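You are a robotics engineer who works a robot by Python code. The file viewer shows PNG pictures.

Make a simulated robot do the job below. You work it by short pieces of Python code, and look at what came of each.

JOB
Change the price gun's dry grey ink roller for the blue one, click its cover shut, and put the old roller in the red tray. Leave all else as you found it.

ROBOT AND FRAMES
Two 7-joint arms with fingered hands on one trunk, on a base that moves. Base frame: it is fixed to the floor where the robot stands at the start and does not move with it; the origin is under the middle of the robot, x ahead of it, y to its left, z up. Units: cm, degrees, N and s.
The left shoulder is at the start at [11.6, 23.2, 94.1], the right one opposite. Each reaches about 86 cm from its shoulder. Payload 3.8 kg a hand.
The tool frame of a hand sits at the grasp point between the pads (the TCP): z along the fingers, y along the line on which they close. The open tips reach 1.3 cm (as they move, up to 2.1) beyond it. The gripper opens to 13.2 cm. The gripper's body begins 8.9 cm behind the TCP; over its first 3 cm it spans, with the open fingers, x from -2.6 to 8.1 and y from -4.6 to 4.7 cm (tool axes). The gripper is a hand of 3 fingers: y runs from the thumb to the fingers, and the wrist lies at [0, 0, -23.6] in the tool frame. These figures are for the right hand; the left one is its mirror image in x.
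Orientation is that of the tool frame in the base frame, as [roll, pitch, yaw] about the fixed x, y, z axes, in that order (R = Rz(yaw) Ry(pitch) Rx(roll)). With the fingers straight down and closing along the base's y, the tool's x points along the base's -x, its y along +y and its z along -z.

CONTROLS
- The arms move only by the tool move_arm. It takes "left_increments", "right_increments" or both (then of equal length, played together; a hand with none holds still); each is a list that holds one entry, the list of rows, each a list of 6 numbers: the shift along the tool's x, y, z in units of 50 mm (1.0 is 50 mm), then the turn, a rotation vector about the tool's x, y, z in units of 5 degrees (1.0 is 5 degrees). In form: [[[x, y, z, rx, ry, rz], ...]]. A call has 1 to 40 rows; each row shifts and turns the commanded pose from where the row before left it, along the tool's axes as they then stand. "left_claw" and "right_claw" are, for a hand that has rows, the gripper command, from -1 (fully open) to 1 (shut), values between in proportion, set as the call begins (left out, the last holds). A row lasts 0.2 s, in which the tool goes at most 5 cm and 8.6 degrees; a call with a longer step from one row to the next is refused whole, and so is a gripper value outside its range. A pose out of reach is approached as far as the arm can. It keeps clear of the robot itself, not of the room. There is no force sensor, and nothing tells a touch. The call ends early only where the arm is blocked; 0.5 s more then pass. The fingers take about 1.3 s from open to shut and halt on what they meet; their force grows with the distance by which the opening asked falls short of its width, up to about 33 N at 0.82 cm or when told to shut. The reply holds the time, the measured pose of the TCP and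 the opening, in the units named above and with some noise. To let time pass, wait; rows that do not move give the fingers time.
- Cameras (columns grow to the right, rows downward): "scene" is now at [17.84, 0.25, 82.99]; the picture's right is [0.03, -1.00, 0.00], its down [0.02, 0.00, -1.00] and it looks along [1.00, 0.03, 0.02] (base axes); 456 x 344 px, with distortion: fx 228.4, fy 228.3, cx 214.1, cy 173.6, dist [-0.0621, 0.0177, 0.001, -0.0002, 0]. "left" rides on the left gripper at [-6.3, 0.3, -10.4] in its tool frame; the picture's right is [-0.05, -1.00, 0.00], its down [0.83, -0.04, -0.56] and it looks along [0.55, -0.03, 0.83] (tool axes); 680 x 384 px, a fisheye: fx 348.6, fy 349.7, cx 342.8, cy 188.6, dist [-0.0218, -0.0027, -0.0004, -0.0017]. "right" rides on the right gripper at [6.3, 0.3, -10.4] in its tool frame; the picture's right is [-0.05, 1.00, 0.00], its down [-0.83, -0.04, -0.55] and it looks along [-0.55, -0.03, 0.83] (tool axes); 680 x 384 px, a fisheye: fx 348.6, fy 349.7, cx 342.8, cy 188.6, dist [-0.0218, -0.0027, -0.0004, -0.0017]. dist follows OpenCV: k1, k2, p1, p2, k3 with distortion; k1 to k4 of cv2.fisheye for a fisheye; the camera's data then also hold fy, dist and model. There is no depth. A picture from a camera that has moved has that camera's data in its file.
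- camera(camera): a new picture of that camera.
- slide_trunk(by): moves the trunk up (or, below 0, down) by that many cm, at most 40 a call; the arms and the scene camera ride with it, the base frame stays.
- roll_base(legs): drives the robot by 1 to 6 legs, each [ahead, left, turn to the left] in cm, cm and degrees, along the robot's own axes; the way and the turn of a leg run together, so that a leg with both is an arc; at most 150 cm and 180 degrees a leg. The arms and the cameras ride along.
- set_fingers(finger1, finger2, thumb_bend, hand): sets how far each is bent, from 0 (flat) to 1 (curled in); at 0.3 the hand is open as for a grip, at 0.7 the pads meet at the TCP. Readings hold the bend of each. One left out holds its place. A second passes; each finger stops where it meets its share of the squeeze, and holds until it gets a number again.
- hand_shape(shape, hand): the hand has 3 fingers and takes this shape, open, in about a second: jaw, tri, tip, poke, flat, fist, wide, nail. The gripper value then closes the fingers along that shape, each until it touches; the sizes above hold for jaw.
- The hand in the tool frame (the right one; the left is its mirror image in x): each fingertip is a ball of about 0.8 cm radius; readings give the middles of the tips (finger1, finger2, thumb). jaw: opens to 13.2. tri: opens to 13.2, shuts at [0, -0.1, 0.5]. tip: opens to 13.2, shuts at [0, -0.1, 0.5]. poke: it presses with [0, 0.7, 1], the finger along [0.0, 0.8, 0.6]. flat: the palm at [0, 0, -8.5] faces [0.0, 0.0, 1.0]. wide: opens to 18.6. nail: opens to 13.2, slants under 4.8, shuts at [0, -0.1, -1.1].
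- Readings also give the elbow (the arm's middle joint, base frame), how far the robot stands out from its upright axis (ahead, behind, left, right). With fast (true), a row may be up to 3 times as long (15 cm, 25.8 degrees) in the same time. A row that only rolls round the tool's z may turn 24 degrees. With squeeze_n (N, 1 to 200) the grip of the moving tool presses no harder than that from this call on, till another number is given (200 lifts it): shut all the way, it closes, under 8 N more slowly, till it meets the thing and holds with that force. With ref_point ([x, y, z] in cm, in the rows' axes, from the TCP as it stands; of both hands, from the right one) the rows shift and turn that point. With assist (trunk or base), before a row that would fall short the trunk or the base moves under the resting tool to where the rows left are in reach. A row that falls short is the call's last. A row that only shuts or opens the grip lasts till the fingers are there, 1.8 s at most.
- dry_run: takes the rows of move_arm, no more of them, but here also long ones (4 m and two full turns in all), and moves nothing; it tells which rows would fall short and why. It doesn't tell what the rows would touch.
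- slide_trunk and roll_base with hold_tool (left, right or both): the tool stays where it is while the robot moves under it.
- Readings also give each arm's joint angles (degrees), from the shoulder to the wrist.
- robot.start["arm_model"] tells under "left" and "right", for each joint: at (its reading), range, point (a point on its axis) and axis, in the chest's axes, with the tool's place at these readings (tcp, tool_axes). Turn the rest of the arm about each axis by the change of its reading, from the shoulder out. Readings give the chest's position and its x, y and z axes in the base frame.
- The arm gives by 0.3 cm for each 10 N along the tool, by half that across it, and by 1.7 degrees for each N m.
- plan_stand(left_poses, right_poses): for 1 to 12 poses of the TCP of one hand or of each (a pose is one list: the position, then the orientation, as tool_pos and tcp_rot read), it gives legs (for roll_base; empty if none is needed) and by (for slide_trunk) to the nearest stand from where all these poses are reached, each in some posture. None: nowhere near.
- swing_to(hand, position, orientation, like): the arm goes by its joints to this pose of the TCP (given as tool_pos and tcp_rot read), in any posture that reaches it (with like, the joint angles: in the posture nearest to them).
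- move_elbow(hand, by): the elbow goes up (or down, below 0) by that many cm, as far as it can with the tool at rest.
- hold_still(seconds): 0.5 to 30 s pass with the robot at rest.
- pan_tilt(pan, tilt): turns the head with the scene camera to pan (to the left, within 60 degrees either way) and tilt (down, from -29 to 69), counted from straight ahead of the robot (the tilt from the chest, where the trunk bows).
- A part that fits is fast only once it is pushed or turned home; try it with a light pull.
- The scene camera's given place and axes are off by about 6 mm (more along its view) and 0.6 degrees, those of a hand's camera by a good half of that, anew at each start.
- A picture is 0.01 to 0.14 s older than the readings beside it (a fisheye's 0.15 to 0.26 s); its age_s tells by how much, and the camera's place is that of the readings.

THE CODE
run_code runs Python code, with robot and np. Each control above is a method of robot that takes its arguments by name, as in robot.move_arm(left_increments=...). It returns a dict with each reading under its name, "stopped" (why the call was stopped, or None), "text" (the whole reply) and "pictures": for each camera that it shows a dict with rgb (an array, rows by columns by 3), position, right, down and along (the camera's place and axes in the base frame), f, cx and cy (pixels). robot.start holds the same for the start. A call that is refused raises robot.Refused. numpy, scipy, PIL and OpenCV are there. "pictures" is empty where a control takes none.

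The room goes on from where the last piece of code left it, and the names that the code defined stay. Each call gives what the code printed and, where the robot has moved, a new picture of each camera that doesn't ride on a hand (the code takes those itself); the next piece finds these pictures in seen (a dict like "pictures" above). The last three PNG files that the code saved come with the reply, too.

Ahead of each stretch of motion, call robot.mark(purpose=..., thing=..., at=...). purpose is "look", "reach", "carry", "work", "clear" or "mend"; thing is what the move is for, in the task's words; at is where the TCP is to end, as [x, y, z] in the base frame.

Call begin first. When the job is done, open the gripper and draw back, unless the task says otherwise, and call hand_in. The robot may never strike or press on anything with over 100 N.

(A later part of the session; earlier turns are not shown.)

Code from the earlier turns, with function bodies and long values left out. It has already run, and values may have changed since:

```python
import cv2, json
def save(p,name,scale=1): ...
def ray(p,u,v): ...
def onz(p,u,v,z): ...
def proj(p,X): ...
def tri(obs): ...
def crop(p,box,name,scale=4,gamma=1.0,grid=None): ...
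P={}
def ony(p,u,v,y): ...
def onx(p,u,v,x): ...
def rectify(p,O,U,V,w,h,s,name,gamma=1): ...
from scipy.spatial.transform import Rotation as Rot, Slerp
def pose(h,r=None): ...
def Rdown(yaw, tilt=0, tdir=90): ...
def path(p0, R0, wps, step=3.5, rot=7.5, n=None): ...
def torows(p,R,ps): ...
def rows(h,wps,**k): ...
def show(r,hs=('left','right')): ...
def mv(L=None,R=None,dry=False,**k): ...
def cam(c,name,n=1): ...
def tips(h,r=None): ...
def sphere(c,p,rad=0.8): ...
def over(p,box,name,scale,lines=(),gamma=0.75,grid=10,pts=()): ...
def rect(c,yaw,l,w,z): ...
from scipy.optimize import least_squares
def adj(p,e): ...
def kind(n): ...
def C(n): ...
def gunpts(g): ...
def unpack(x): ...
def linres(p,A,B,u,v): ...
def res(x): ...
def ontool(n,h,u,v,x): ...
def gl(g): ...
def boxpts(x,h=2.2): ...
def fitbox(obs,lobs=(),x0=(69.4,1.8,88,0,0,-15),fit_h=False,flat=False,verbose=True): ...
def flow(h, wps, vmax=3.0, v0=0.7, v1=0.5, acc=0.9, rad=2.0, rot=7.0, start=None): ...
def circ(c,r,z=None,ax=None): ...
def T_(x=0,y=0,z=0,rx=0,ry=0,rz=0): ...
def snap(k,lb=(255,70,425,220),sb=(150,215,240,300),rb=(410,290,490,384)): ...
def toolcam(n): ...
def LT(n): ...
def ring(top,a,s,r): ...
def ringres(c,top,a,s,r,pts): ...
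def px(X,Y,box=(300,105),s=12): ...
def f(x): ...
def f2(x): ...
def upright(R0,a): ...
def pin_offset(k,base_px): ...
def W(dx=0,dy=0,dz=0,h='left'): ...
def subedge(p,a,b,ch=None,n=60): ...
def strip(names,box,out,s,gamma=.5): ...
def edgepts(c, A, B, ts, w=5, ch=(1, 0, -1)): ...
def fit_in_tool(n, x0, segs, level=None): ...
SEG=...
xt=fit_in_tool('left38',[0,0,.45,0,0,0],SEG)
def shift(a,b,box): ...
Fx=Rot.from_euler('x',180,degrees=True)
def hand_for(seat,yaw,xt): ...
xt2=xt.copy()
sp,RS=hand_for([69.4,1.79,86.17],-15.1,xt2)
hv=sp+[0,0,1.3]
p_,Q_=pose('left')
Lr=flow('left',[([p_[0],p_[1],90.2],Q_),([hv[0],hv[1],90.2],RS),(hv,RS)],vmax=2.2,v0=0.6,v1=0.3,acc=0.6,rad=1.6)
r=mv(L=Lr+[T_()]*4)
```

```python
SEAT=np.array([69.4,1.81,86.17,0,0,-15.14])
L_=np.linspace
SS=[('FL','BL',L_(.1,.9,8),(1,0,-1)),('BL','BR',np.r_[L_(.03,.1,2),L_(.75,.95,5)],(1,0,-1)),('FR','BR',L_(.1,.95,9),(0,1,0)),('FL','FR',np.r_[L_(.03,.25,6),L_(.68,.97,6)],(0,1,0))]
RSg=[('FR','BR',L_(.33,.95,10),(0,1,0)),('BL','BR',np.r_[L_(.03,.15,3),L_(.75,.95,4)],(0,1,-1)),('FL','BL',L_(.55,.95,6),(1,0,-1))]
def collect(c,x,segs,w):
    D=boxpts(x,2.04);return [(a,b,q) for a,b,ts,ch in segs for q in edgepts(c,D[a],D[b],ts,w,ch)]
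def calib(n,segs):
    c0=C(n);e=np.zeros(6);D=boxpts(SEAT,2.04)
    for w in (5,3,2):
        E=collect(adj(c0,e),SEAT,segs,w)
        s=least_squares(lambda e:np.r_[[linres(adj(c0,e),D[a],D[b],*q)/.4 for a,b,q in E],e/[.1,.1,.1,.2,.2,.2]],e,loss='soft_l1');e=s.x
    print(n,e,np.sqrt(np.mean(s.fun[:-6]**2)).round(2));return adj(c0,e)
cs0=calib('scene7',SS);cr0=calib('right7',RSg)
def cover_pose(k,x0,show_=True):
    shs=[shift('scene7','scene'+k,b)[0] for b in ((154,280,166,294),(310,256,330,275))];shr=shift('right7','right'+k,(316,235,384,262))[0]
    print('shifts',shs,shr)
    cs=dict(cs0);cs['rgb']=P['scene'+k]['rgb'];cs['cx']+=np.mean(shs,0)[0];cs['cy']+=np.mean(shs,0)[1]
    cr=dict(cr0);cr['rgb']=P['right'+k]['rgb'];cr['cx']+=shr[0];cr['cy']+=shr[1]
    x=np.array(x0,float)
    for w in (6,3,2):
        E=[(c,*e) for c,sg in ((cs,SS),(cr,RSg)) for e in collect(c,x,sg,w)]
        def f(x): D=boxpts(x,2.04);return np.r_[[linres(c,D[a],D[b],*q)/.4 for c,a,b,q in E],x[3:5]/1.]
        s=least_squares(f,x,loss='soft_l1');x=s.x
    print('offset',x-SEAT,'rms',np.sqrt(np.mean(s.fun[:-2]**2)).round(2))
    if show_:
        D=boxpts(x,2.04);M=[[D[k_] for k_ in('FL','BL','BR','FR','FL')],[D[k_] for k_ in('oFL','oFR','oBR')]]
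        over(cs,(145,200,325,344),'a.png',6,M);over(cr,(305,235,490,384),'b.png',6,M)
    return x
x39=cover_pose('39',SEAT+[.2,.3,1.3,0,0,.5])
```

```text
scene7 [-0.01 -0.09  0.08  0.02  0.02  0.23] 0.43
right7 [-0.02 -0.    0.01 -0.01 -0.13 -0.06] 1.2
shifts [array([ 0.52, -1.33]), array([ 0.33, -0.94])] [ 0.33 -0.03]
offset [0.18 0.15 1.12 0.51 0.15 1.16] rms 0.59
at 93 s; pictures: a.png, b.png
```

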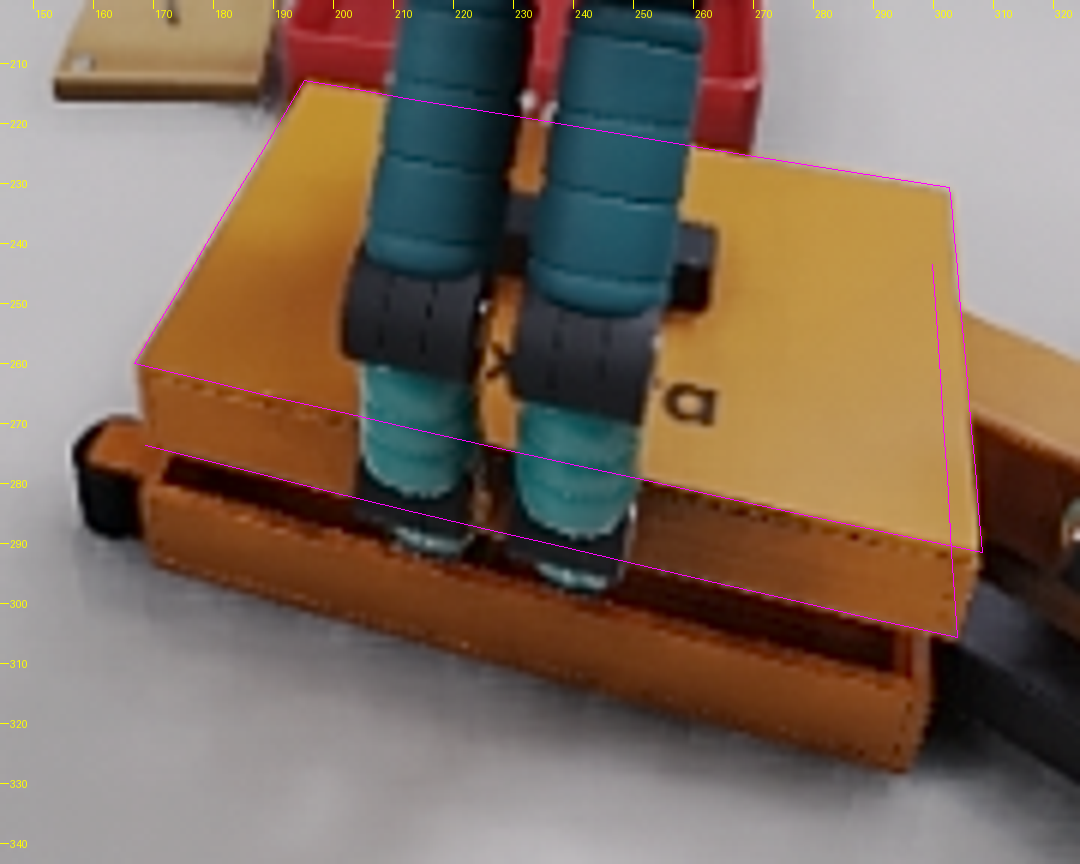

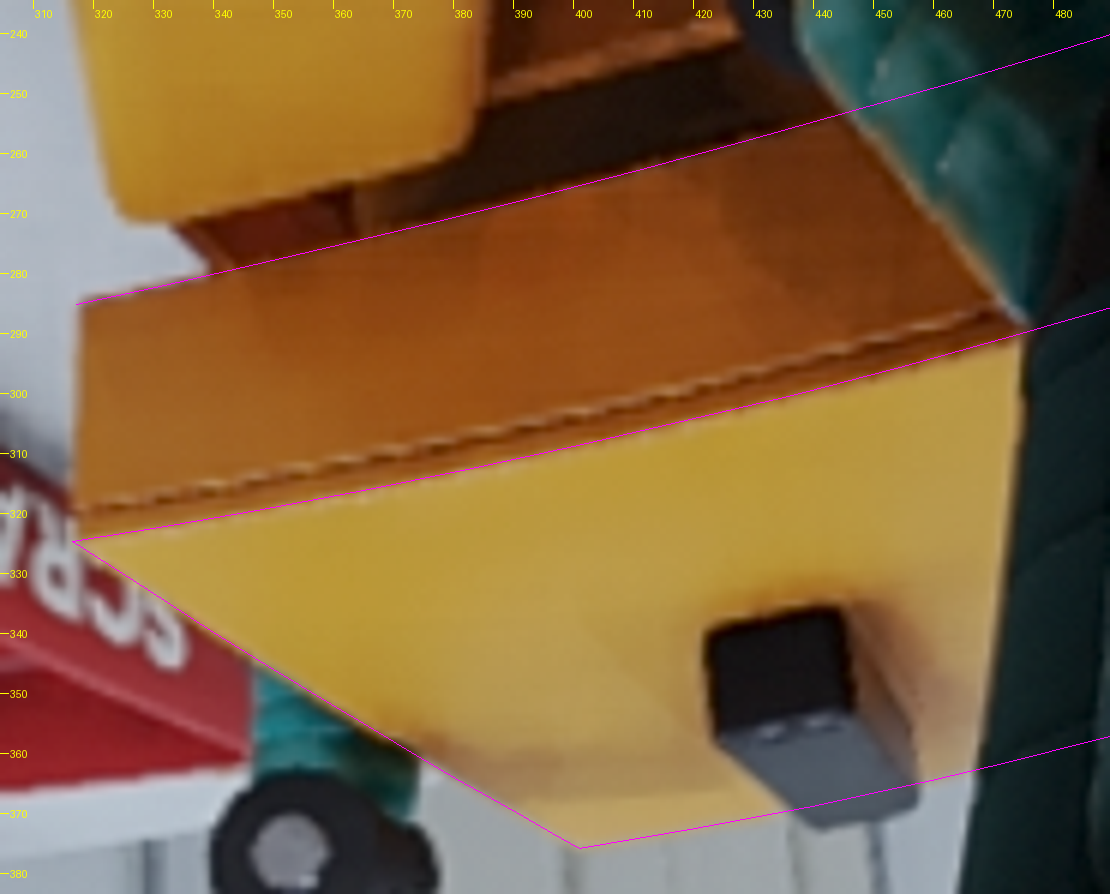

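```python
def WR(dx,dy,dz,rx=0,ry=0,rz=0):
    Q=pose('left')[1].inv();return [float(v) for v in np.r_[Q.apply([dx,dy,dz]),Q.apply([rx,ry,rz])]/5]
robot.mark(purpose='carry',thing="price gun's cover",at=[69.37,1.82,86.55])
r=mv(L=[WR(-.09,-.08,-.18,-.15,0,-.45),WR(-.09,-.07,-.17,-.15,0,-.45)]+[T_()]*4)
snap('40',None,None,None)
x40=cover_pose('40',SEAT+[0,0,.8,0,0,0])
```

```text
t 94.4 stopped None
left [69.42, 1.84, 86.66] [179.5, 0.2, -16.0] w 7.73 q [97.1, 30.6, -91.2, 95.4, -89.3, 72.0, 69.7] elb [41.7, -3.03, 119.76]
shifts [array([ 0.52, -1.39]), array([ 0.4 , -0.98])] [ 0.08 -0.3 ]
offset [ 0.03  0.07  0.81 -0.04  0.01  0.19] rms 0.63
at 94 s; pictures: scene, a.png, b.png
```

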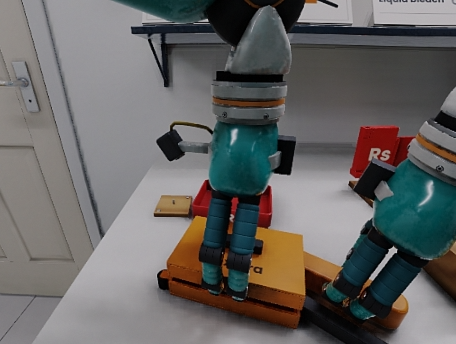

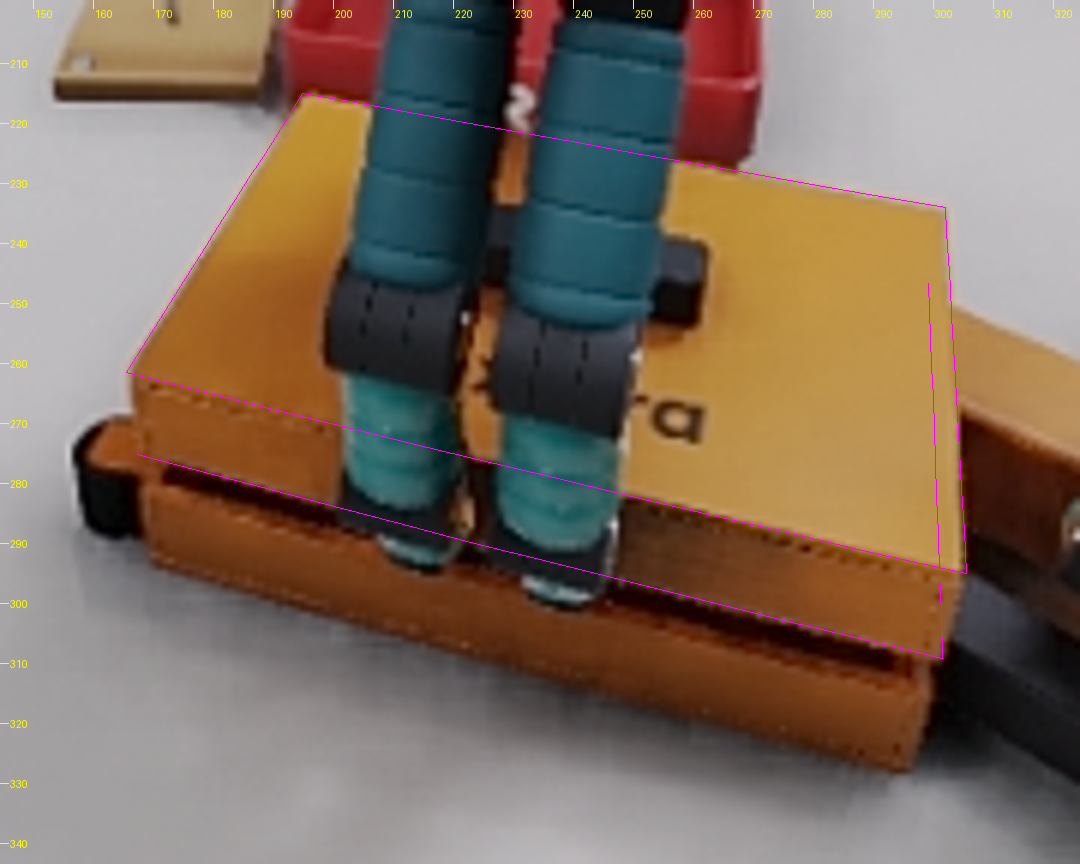

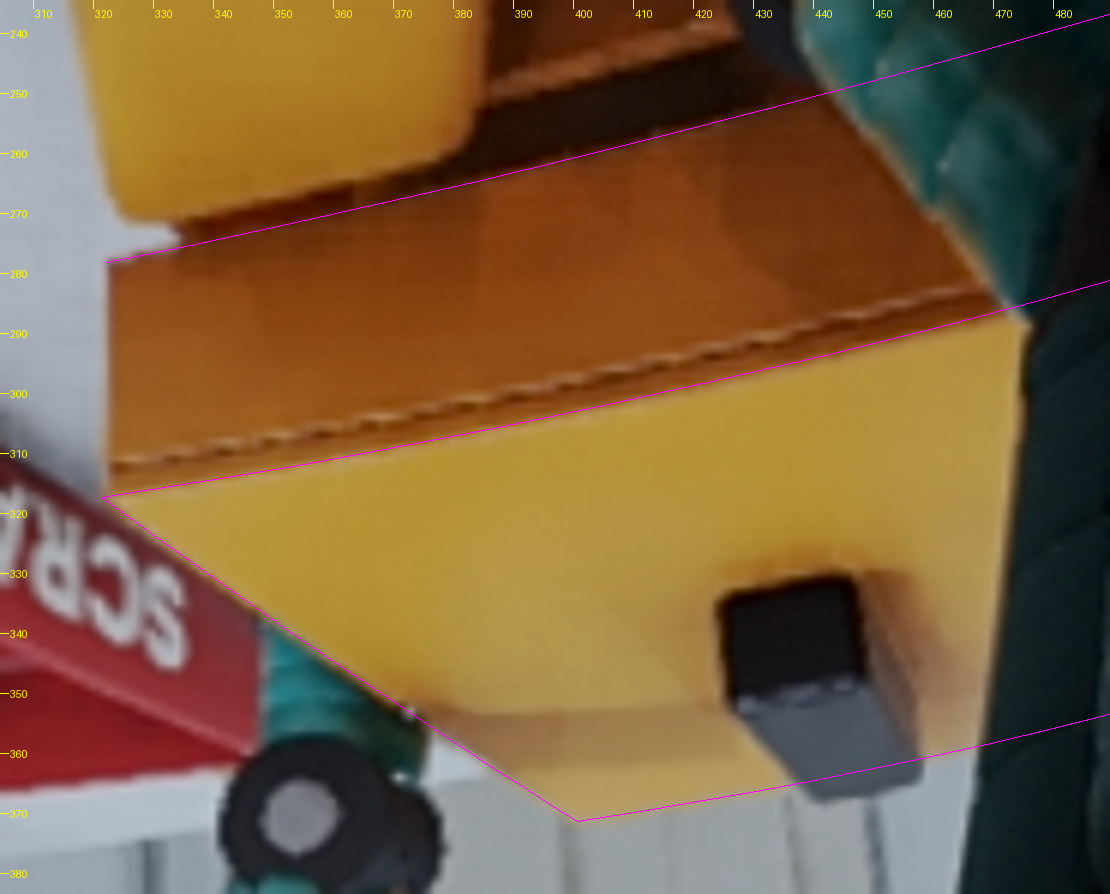

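```python
robot.mark(purpose='work',thing="price gun's cover",at=[69.38,1.78,85.85])
r=mv(L=[WR(-.04,-.06,-.15),WR(0,0,-.2),WR(0,0,-.2),WR(0,0,-.2),T_(),T_(),T_()])
snap('41',None,None,None)
x41=cover_pose('41',SEAT+[0,0,.2,0,0,0])
```

```text
t 95.9 stopped None
left [69.3, 1.67, 86.02] [179.6, 0.1, -15.9] w 7.73 q [96.5, 30.5, -91.6, 95.5, -90.1, 71.4, 69.8] elb [41.35, -3.23, 119.13]
shifts [array([ 0.02, -1.48]), array([-0.38, -1.13])] [-0.56 -0.31]
offset [-0.06 -0.04  0.17 -0.2   0.13  0.29] rms 0.74
at 96 s; pictures: scene, a.png, b.png
```

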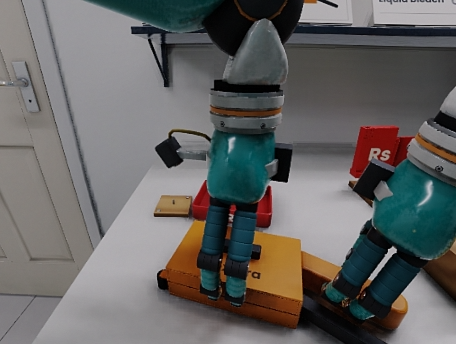

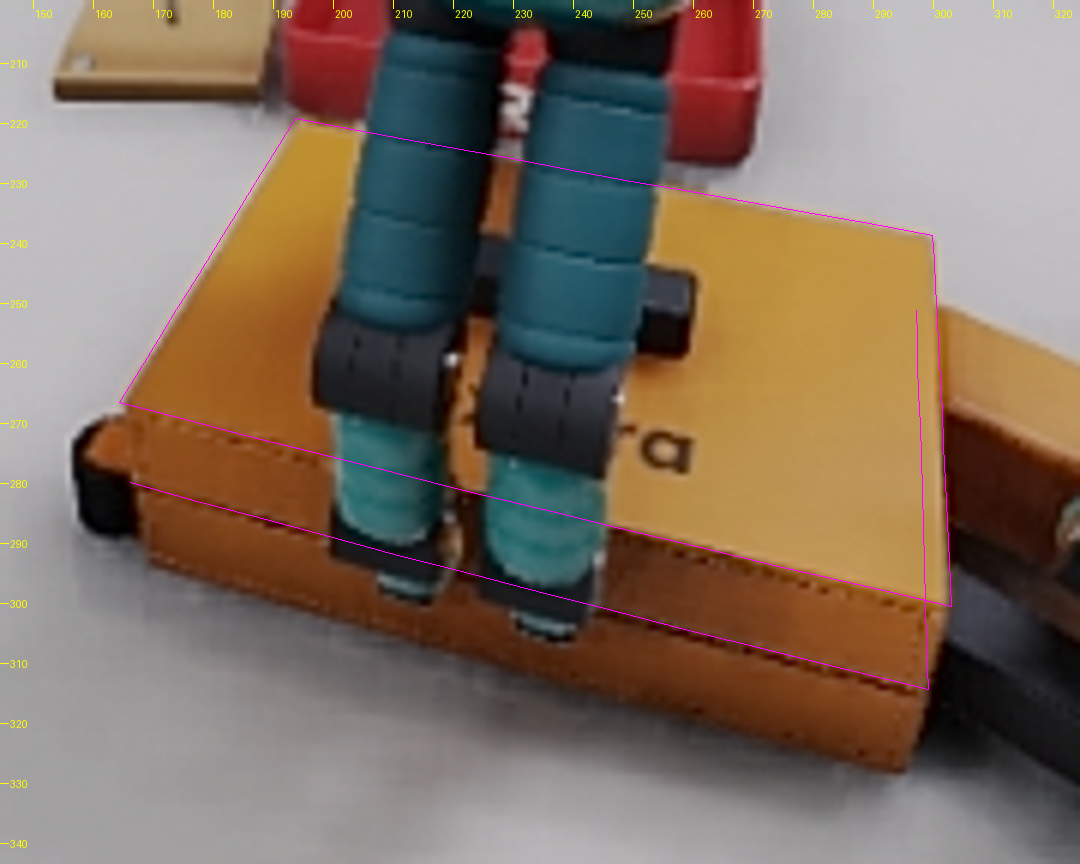

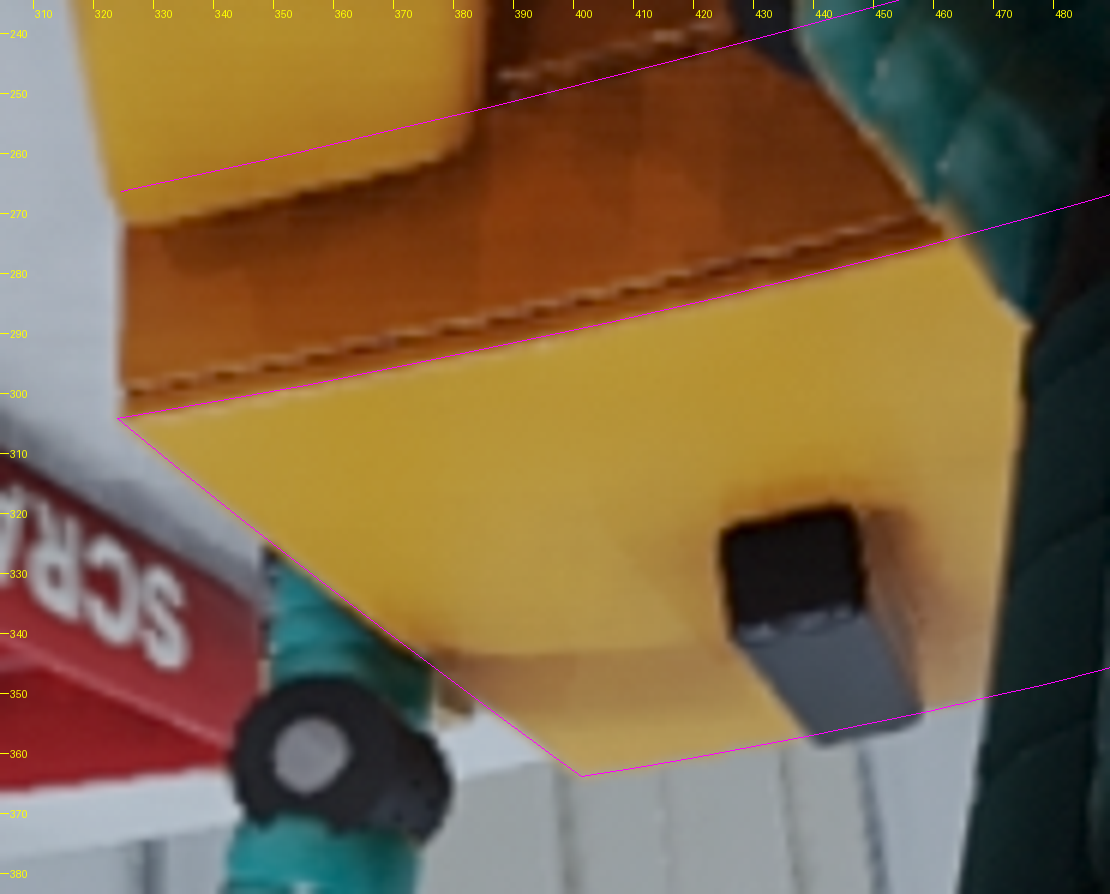

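```python
robot.mark(purpose='work',thing="price gun's cover",at=[69.35,1.72,85.75])
r=mv(L=[WR(0,.02,-.2),WR(0,0,-.2),WR(0,0,-.2),WR(0,0,-.15),WR(0,0,-.1),T_(),T_(),T_()]);show(r,['right']);print(r['left_fingertips'])
snap('42',None,None,None)
x42=cover_pose('42',SEAT,False)
strip(['right7','right41','right42'],(375,225,445,300),'a.png',7)
strip(['scene7','scene41','scene42'],(250,275,310,335),'b.png',8)
strip(['scene7','scene41','scene42'],(150,255,205,310),'c.png',9)
```

```text
t 97.6 stopped None
left [69.32, 1.73, 85.75] [179.8, 0.1, -15.8] w 7.69 q [96.2, 30.3, -91.7, 95.1, -90.4, 71.3, 69.8] elb [41.78, -3.2, 119.24]
t 97.6 stopped None
right [81.25, -0.28, 84.26] [-179.9, 13.8, -35.7] w 2.55 q [82.6, 61.3, -89.9, 121.6, 70.8, -57.5, -62.7] elb [112.32, -11.97, 118.11]
[[-1.24, 4.7, 0.57], [1.22, 4.66, 0.51], [0.06, -4.97, 0.32]]
shifts [array([ 0.57, -1.54]), array([-0.28, -1.03])] [-0.91 -0.01]
offset [-0.02 -0.04  0.05 -0.13  0.37  0.29] rms 0.78
at 98 s; pictures: scene, b.png, t.png, c.png
```

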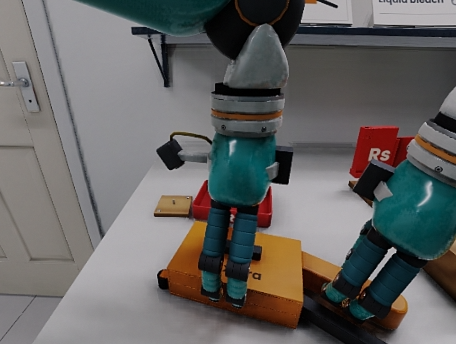

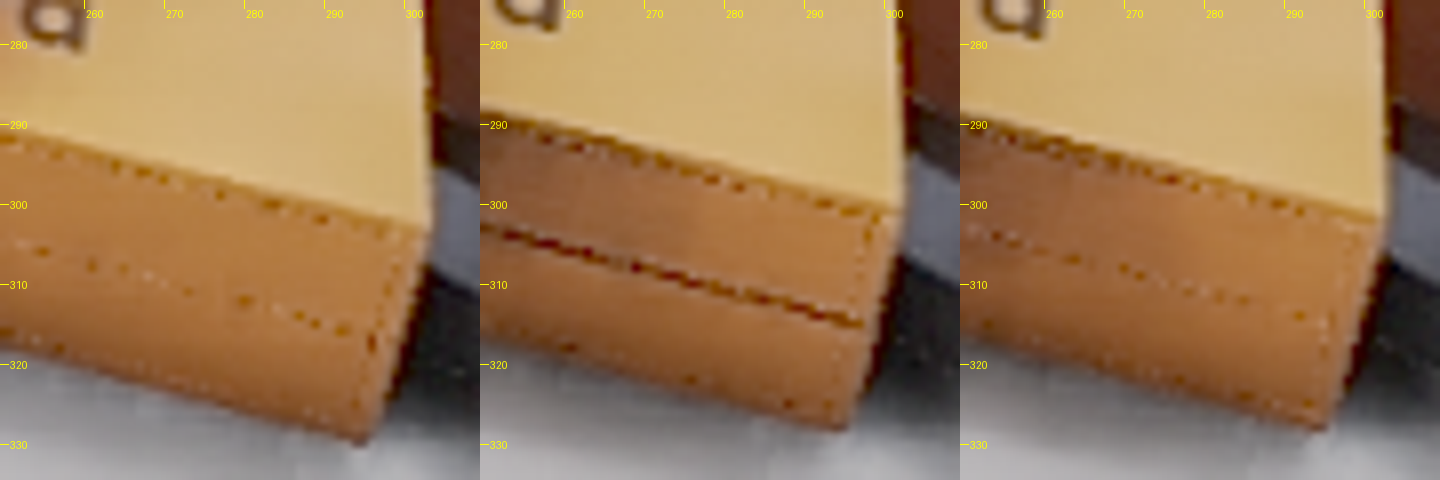

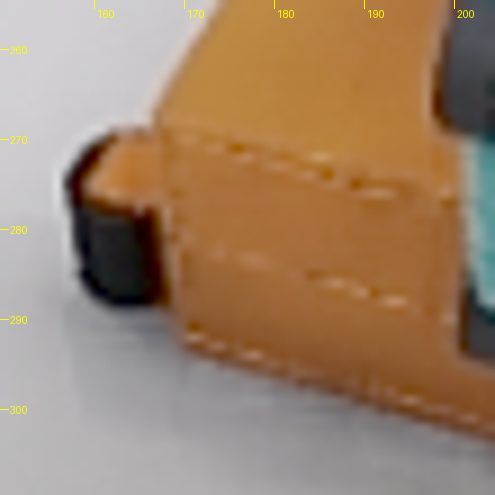

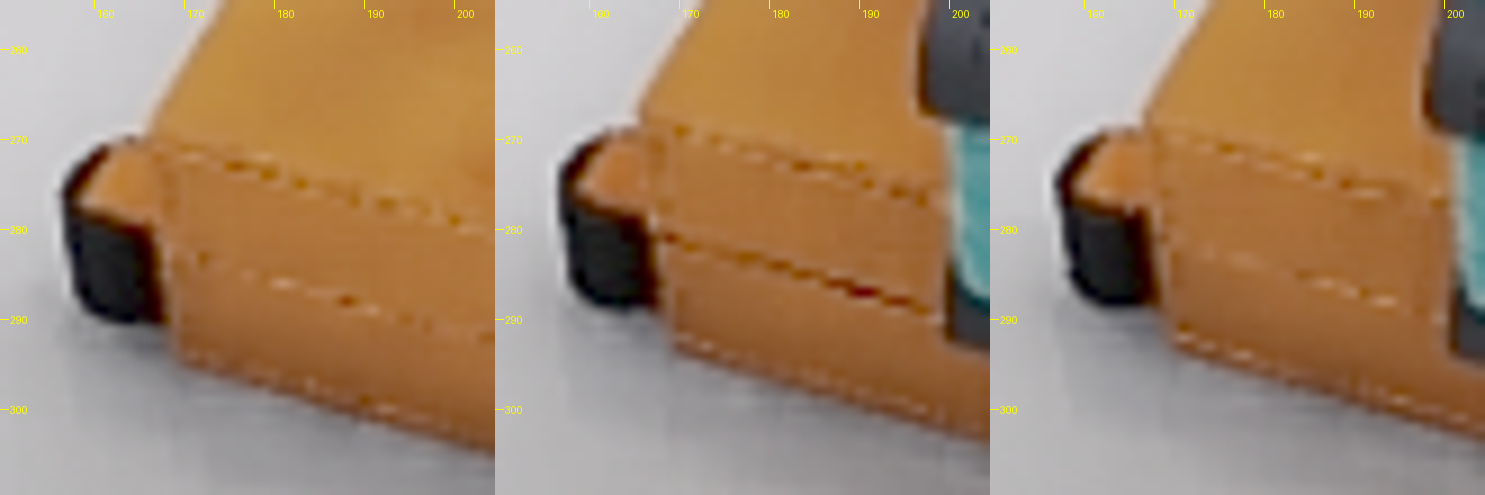

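```python
robot.mark(purpose='work',thing="price gun's cover (light pull)",at=[69.35,1.72,86.3])
r=mv(L=[WR(0,0,.3),WR(0,0,.3),T_(),T_()],left_claw=1,squeeze_n=1);print(r['left_fingertips'])
snap('43',None,None,None)
r=mv(L=[WR(0,0,.2),WR(0,0,.2),WR(0,0,.2),T_(),T_(),T_()]);show(r,['right']);print(r['left_fingertips'])
snap('44',None,None,None)
x44=cover_pose('44',SEAT,False)
print(fit_in_tool('left43',[0,0,.45,0,0,0],SEG),fit_in_tool('left44',[0,0,.1,0,0,0],SEG))
strip(['scene42','scene43','scene44'],(250,275,310,335),'b.png',8)
strip(['scene42','scene43','scene44'],(150,255,215,310),'c.png',8)
```

```text
t 98.9 stopped None
left [69.27, 1.71, 85.79] [179.8, 0.1, -15.8] w 8.0 q [96.3, 30.4, -91.7, 95.3, -90.3, 71.4, 69.9] elb [41.49, -3.01, 119.36]
[[-1.27, 4.77, 0.44], [1.22, 4.66, 0.51], [0.01, -5.21, 0.36]]
t 100.2 stopped None
left [69.22, 1.81, 86.12] [179.5, 0.2, -16.0] w 8.04 q [96.6, 30.8, -91.4, 95.6, -90.0, 71.7, 69.6] elb [41.27, -3.0, 119.23]
t 100.2 stopped None
right [81.13, -0.07, 84.33] [-179.7, 13.9, -35.6] w 2.55 q [82.7, 61.4, -89.8, 121.9, 70.6, -57.6, -62.5] elb [112.33, -11.7, 118.31]
[[-1.27, 4.77, 0.44], [1.18, 4.87, 0.39], [0.01, -5.21, 0.36]]
shifts [array([ 0.54, -2.36]), array([-4.09, -3.88])] [-0.55  0.23]
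offset [ 0.16 -0.18  0.14  0.54  0.31  0.01] rms 1.04
[ 0.07  0.17  0.54 -0.23 -0.17  0.18] rms 1.2 36
[0.26 0.16 0.3  0.46 0.15 0.14] rms 1.27 36
[ 0.07  0.17  0.54 -0.23 -0.17  0.18] [0.26 0.16 0.3  0.46 0.15 0.14]
at 100 s; pictures: scene, b.png, t.png, c.png
```

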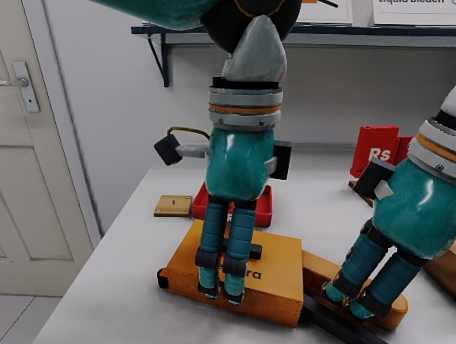

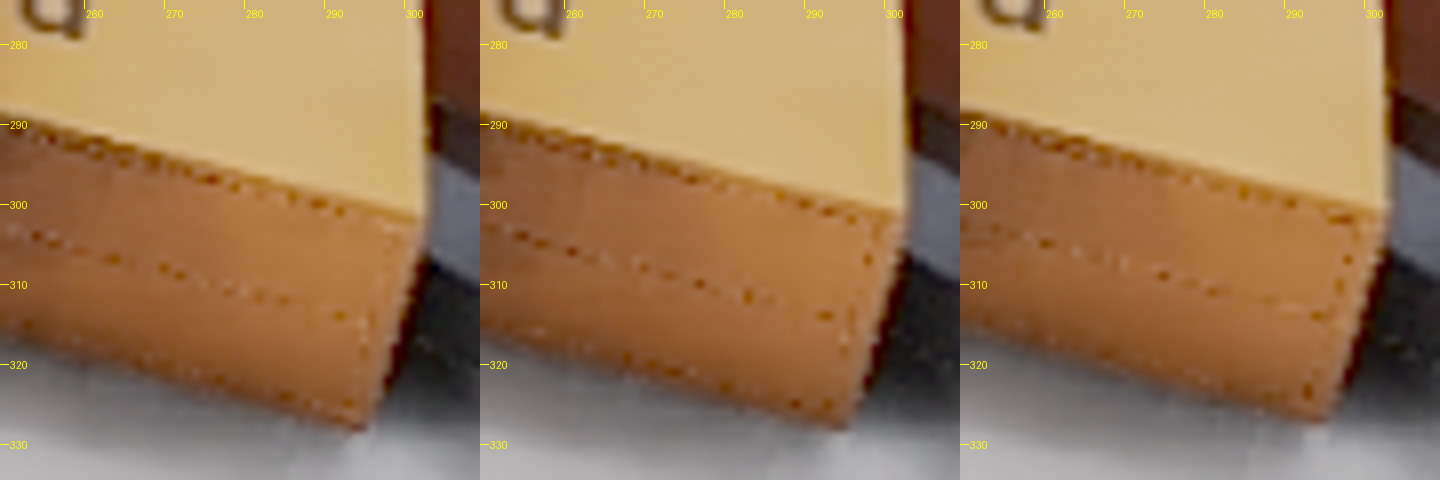

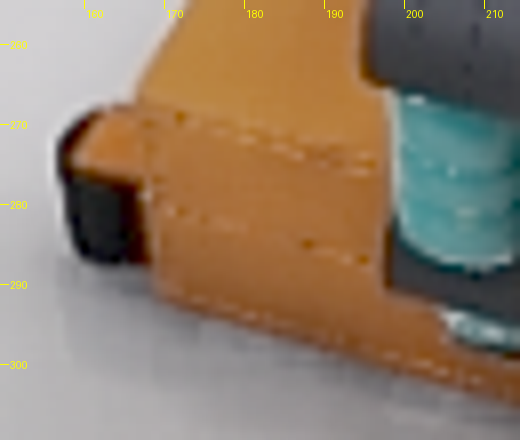

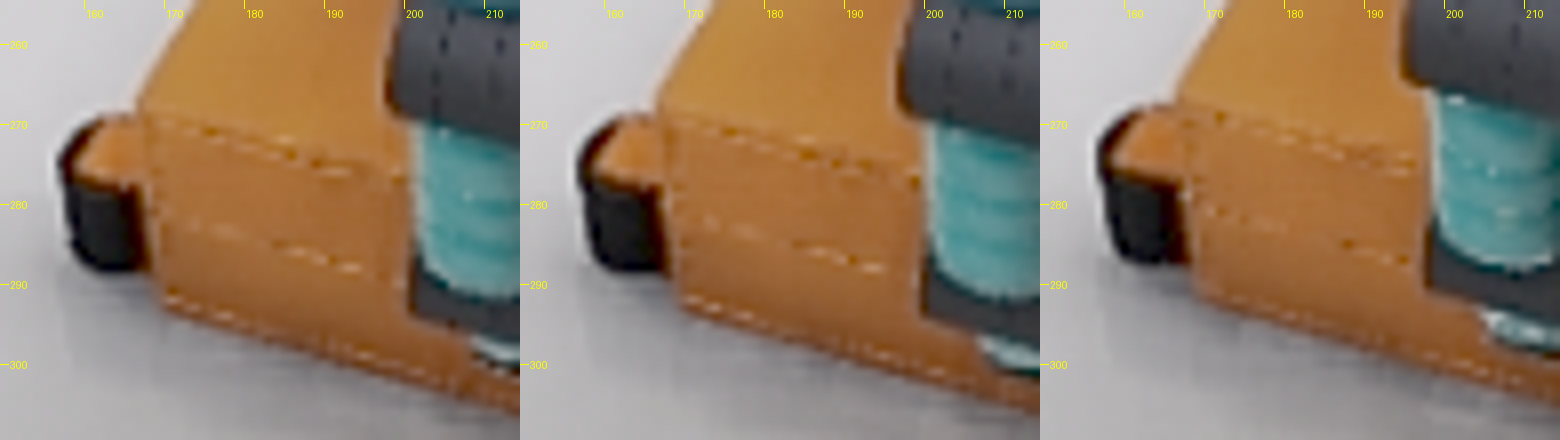

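```python
robot.mark(purpose='clear',thing='price gun',at=[69.3,1.75,85.8])
r=mv(L=[WR(0,0,-.2),WR(0,0,-.15)])
r=mv(L=[T_()],R=[T_()],left_claw=-0.6,right_claw=0.40,squeeze_n=200);print(r['left_fingertips'],r['right_fingertips'])
pL,QL=pose('left');pR,QR=pose('right')
robot.mark(purpose='clear',thing='price gun',at=[58,-1,103])
Lr=flow('left',[(pL+[0,0,6],QL),([58,-1,103],Rdown(240))],vmax=3,v0=0.8,v1=0.8,rad=3)
Rr=flow('right',[(pR-QR.apply([0,0,7]),QR),([86,-4,103],Rdown(220,8,144))],vmax=3,v0=0.8,v1=0.8,rad=3)
mv(L=Lr,R=Rr,dry=True)
r=mv(L=Lr,R=Rr)
snap('45',(0,0,680,384),(130,160,420,344),(0,0,680,384))
```

```text
t 100.8 stopped None
left [69.11, 1.89, 85.94] [179.5, 0.2, -16.0] w 8.05 q [96.4, 30.6, -91.5, 95.4, -90.1, 71.6, 69.5] elb [41.29, -3.02, 119.25]
t 102.2 stopped None
left [69.22, 1.84, 85.81] [179.4, 0.2, -15.9] w 10.36 q [96.3, 30.5, -91.6, 95.3, -90.1, 71.5, 69.6] elb [41.46, -3.18, 119.15]
right [81.31, -0.38, 84.44] [-179.8, 13.8, -35.6] w 4.02 q [82.7, 61.5, -89.9, 121.8, 70.7, -57.6, -62.6] elb [112.41, -11.95, 117.9]
[[-1.21, 6.13, 0.48], [1.18, 6.16, 0.49], [-0.01, -6.22, 0.46]] [[1.23, 2.71, 0.47], [-1.26, 2.79, 0.44], [0.08, -2.91, 0.41]]
every row is in reach
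left fingertips at the last pose, as now bent (base frame): [[53.9, -5.8, 102.6], [56.0, -7.0, 102.6], [61.1, 4.3, 102.7]]
right fingertips at the last pose, as now bent (base frame): [[84.6, -6.5, 102.4], [83.0, -4.8, 102.8], [88.1, -2.0, 102.5]]
t 104.6 stopped None
left [57.8, -1.15, 102.92] [-179.7, 0.0, -30.2] w 10.36 q [107.2, 58.6, -80.5, 117.3, -74.5, 83.5, 51.5] elb [28.93, -8.06, 129.14]
right [86.01, -3.96, 102.97] [178.0, 7.9, -50.3] w 4.02 q [102.3, 78.3, -78.2, 130.5, 103.5, -76.2, -57.5] elb [115.95, -17.98, 128.76]
at 105 s; pictures: scene, a.png, b.png, c.png
```

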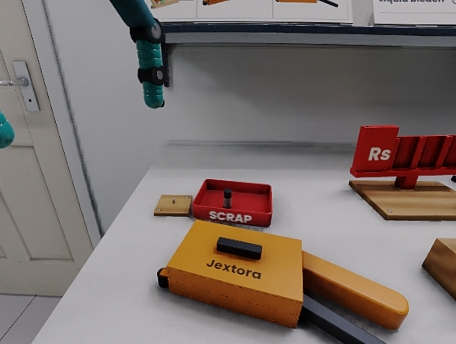

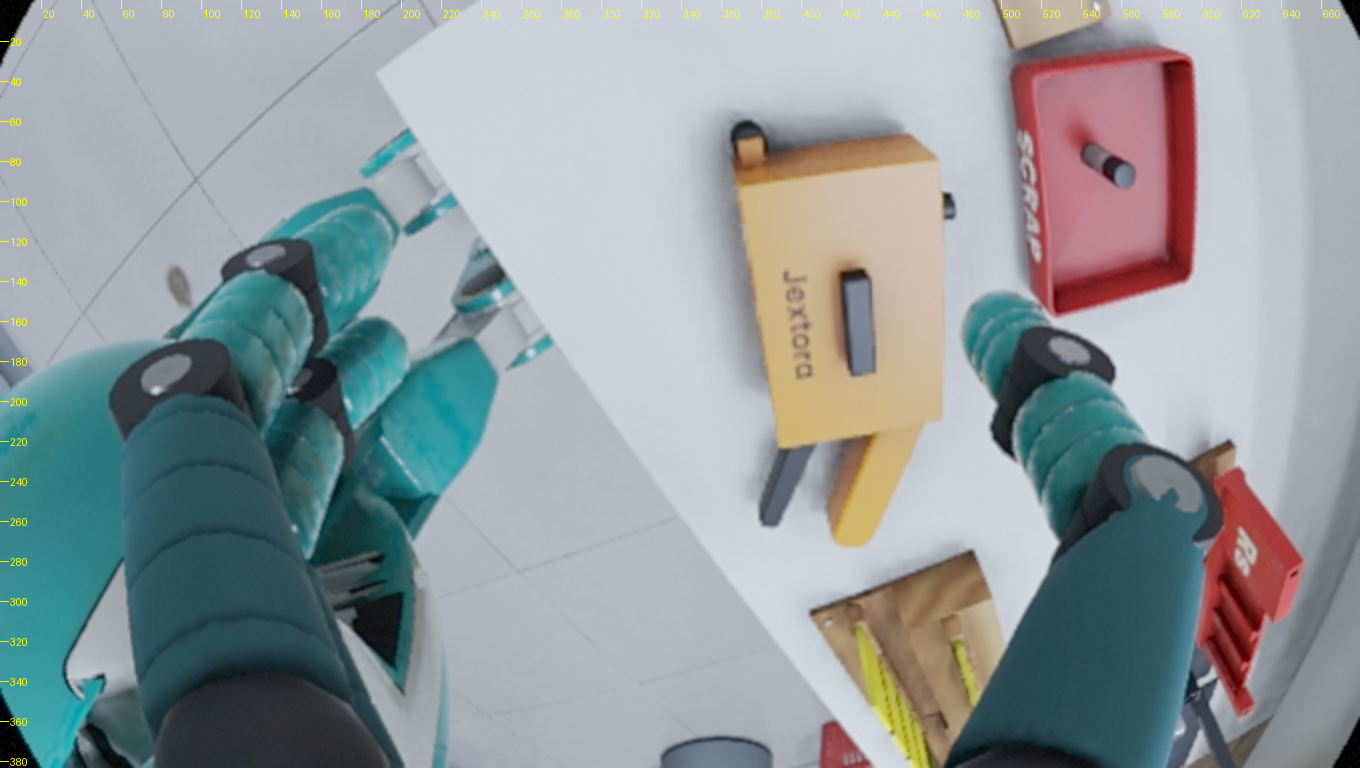

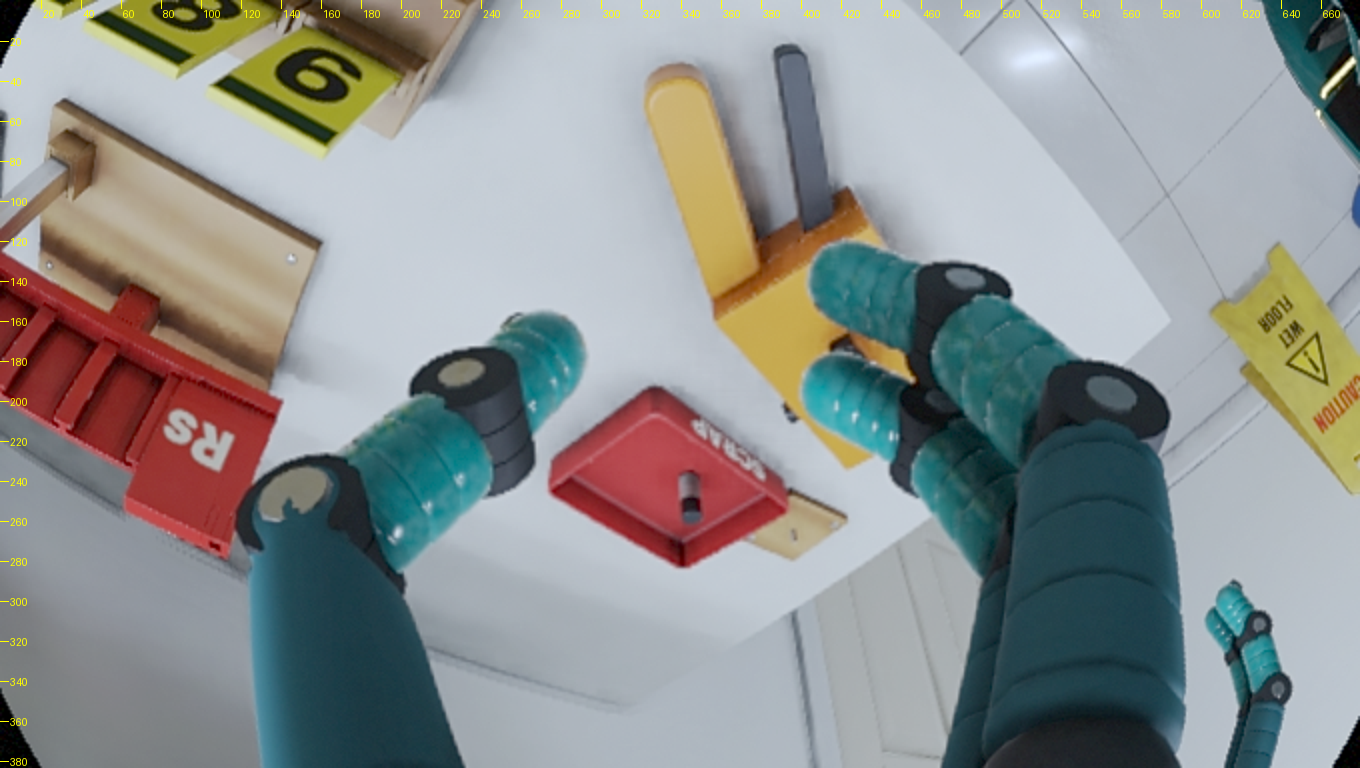

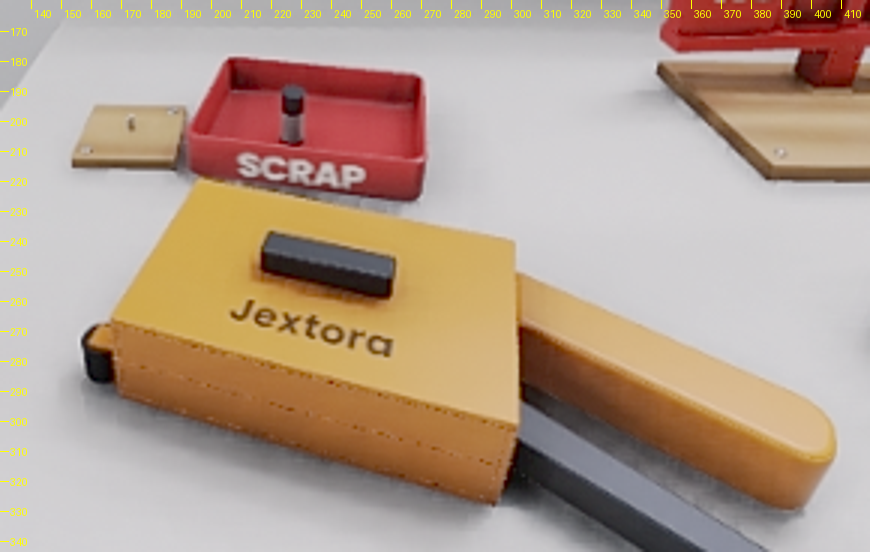

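Request:
hand_in()

```text
Handed in.
```

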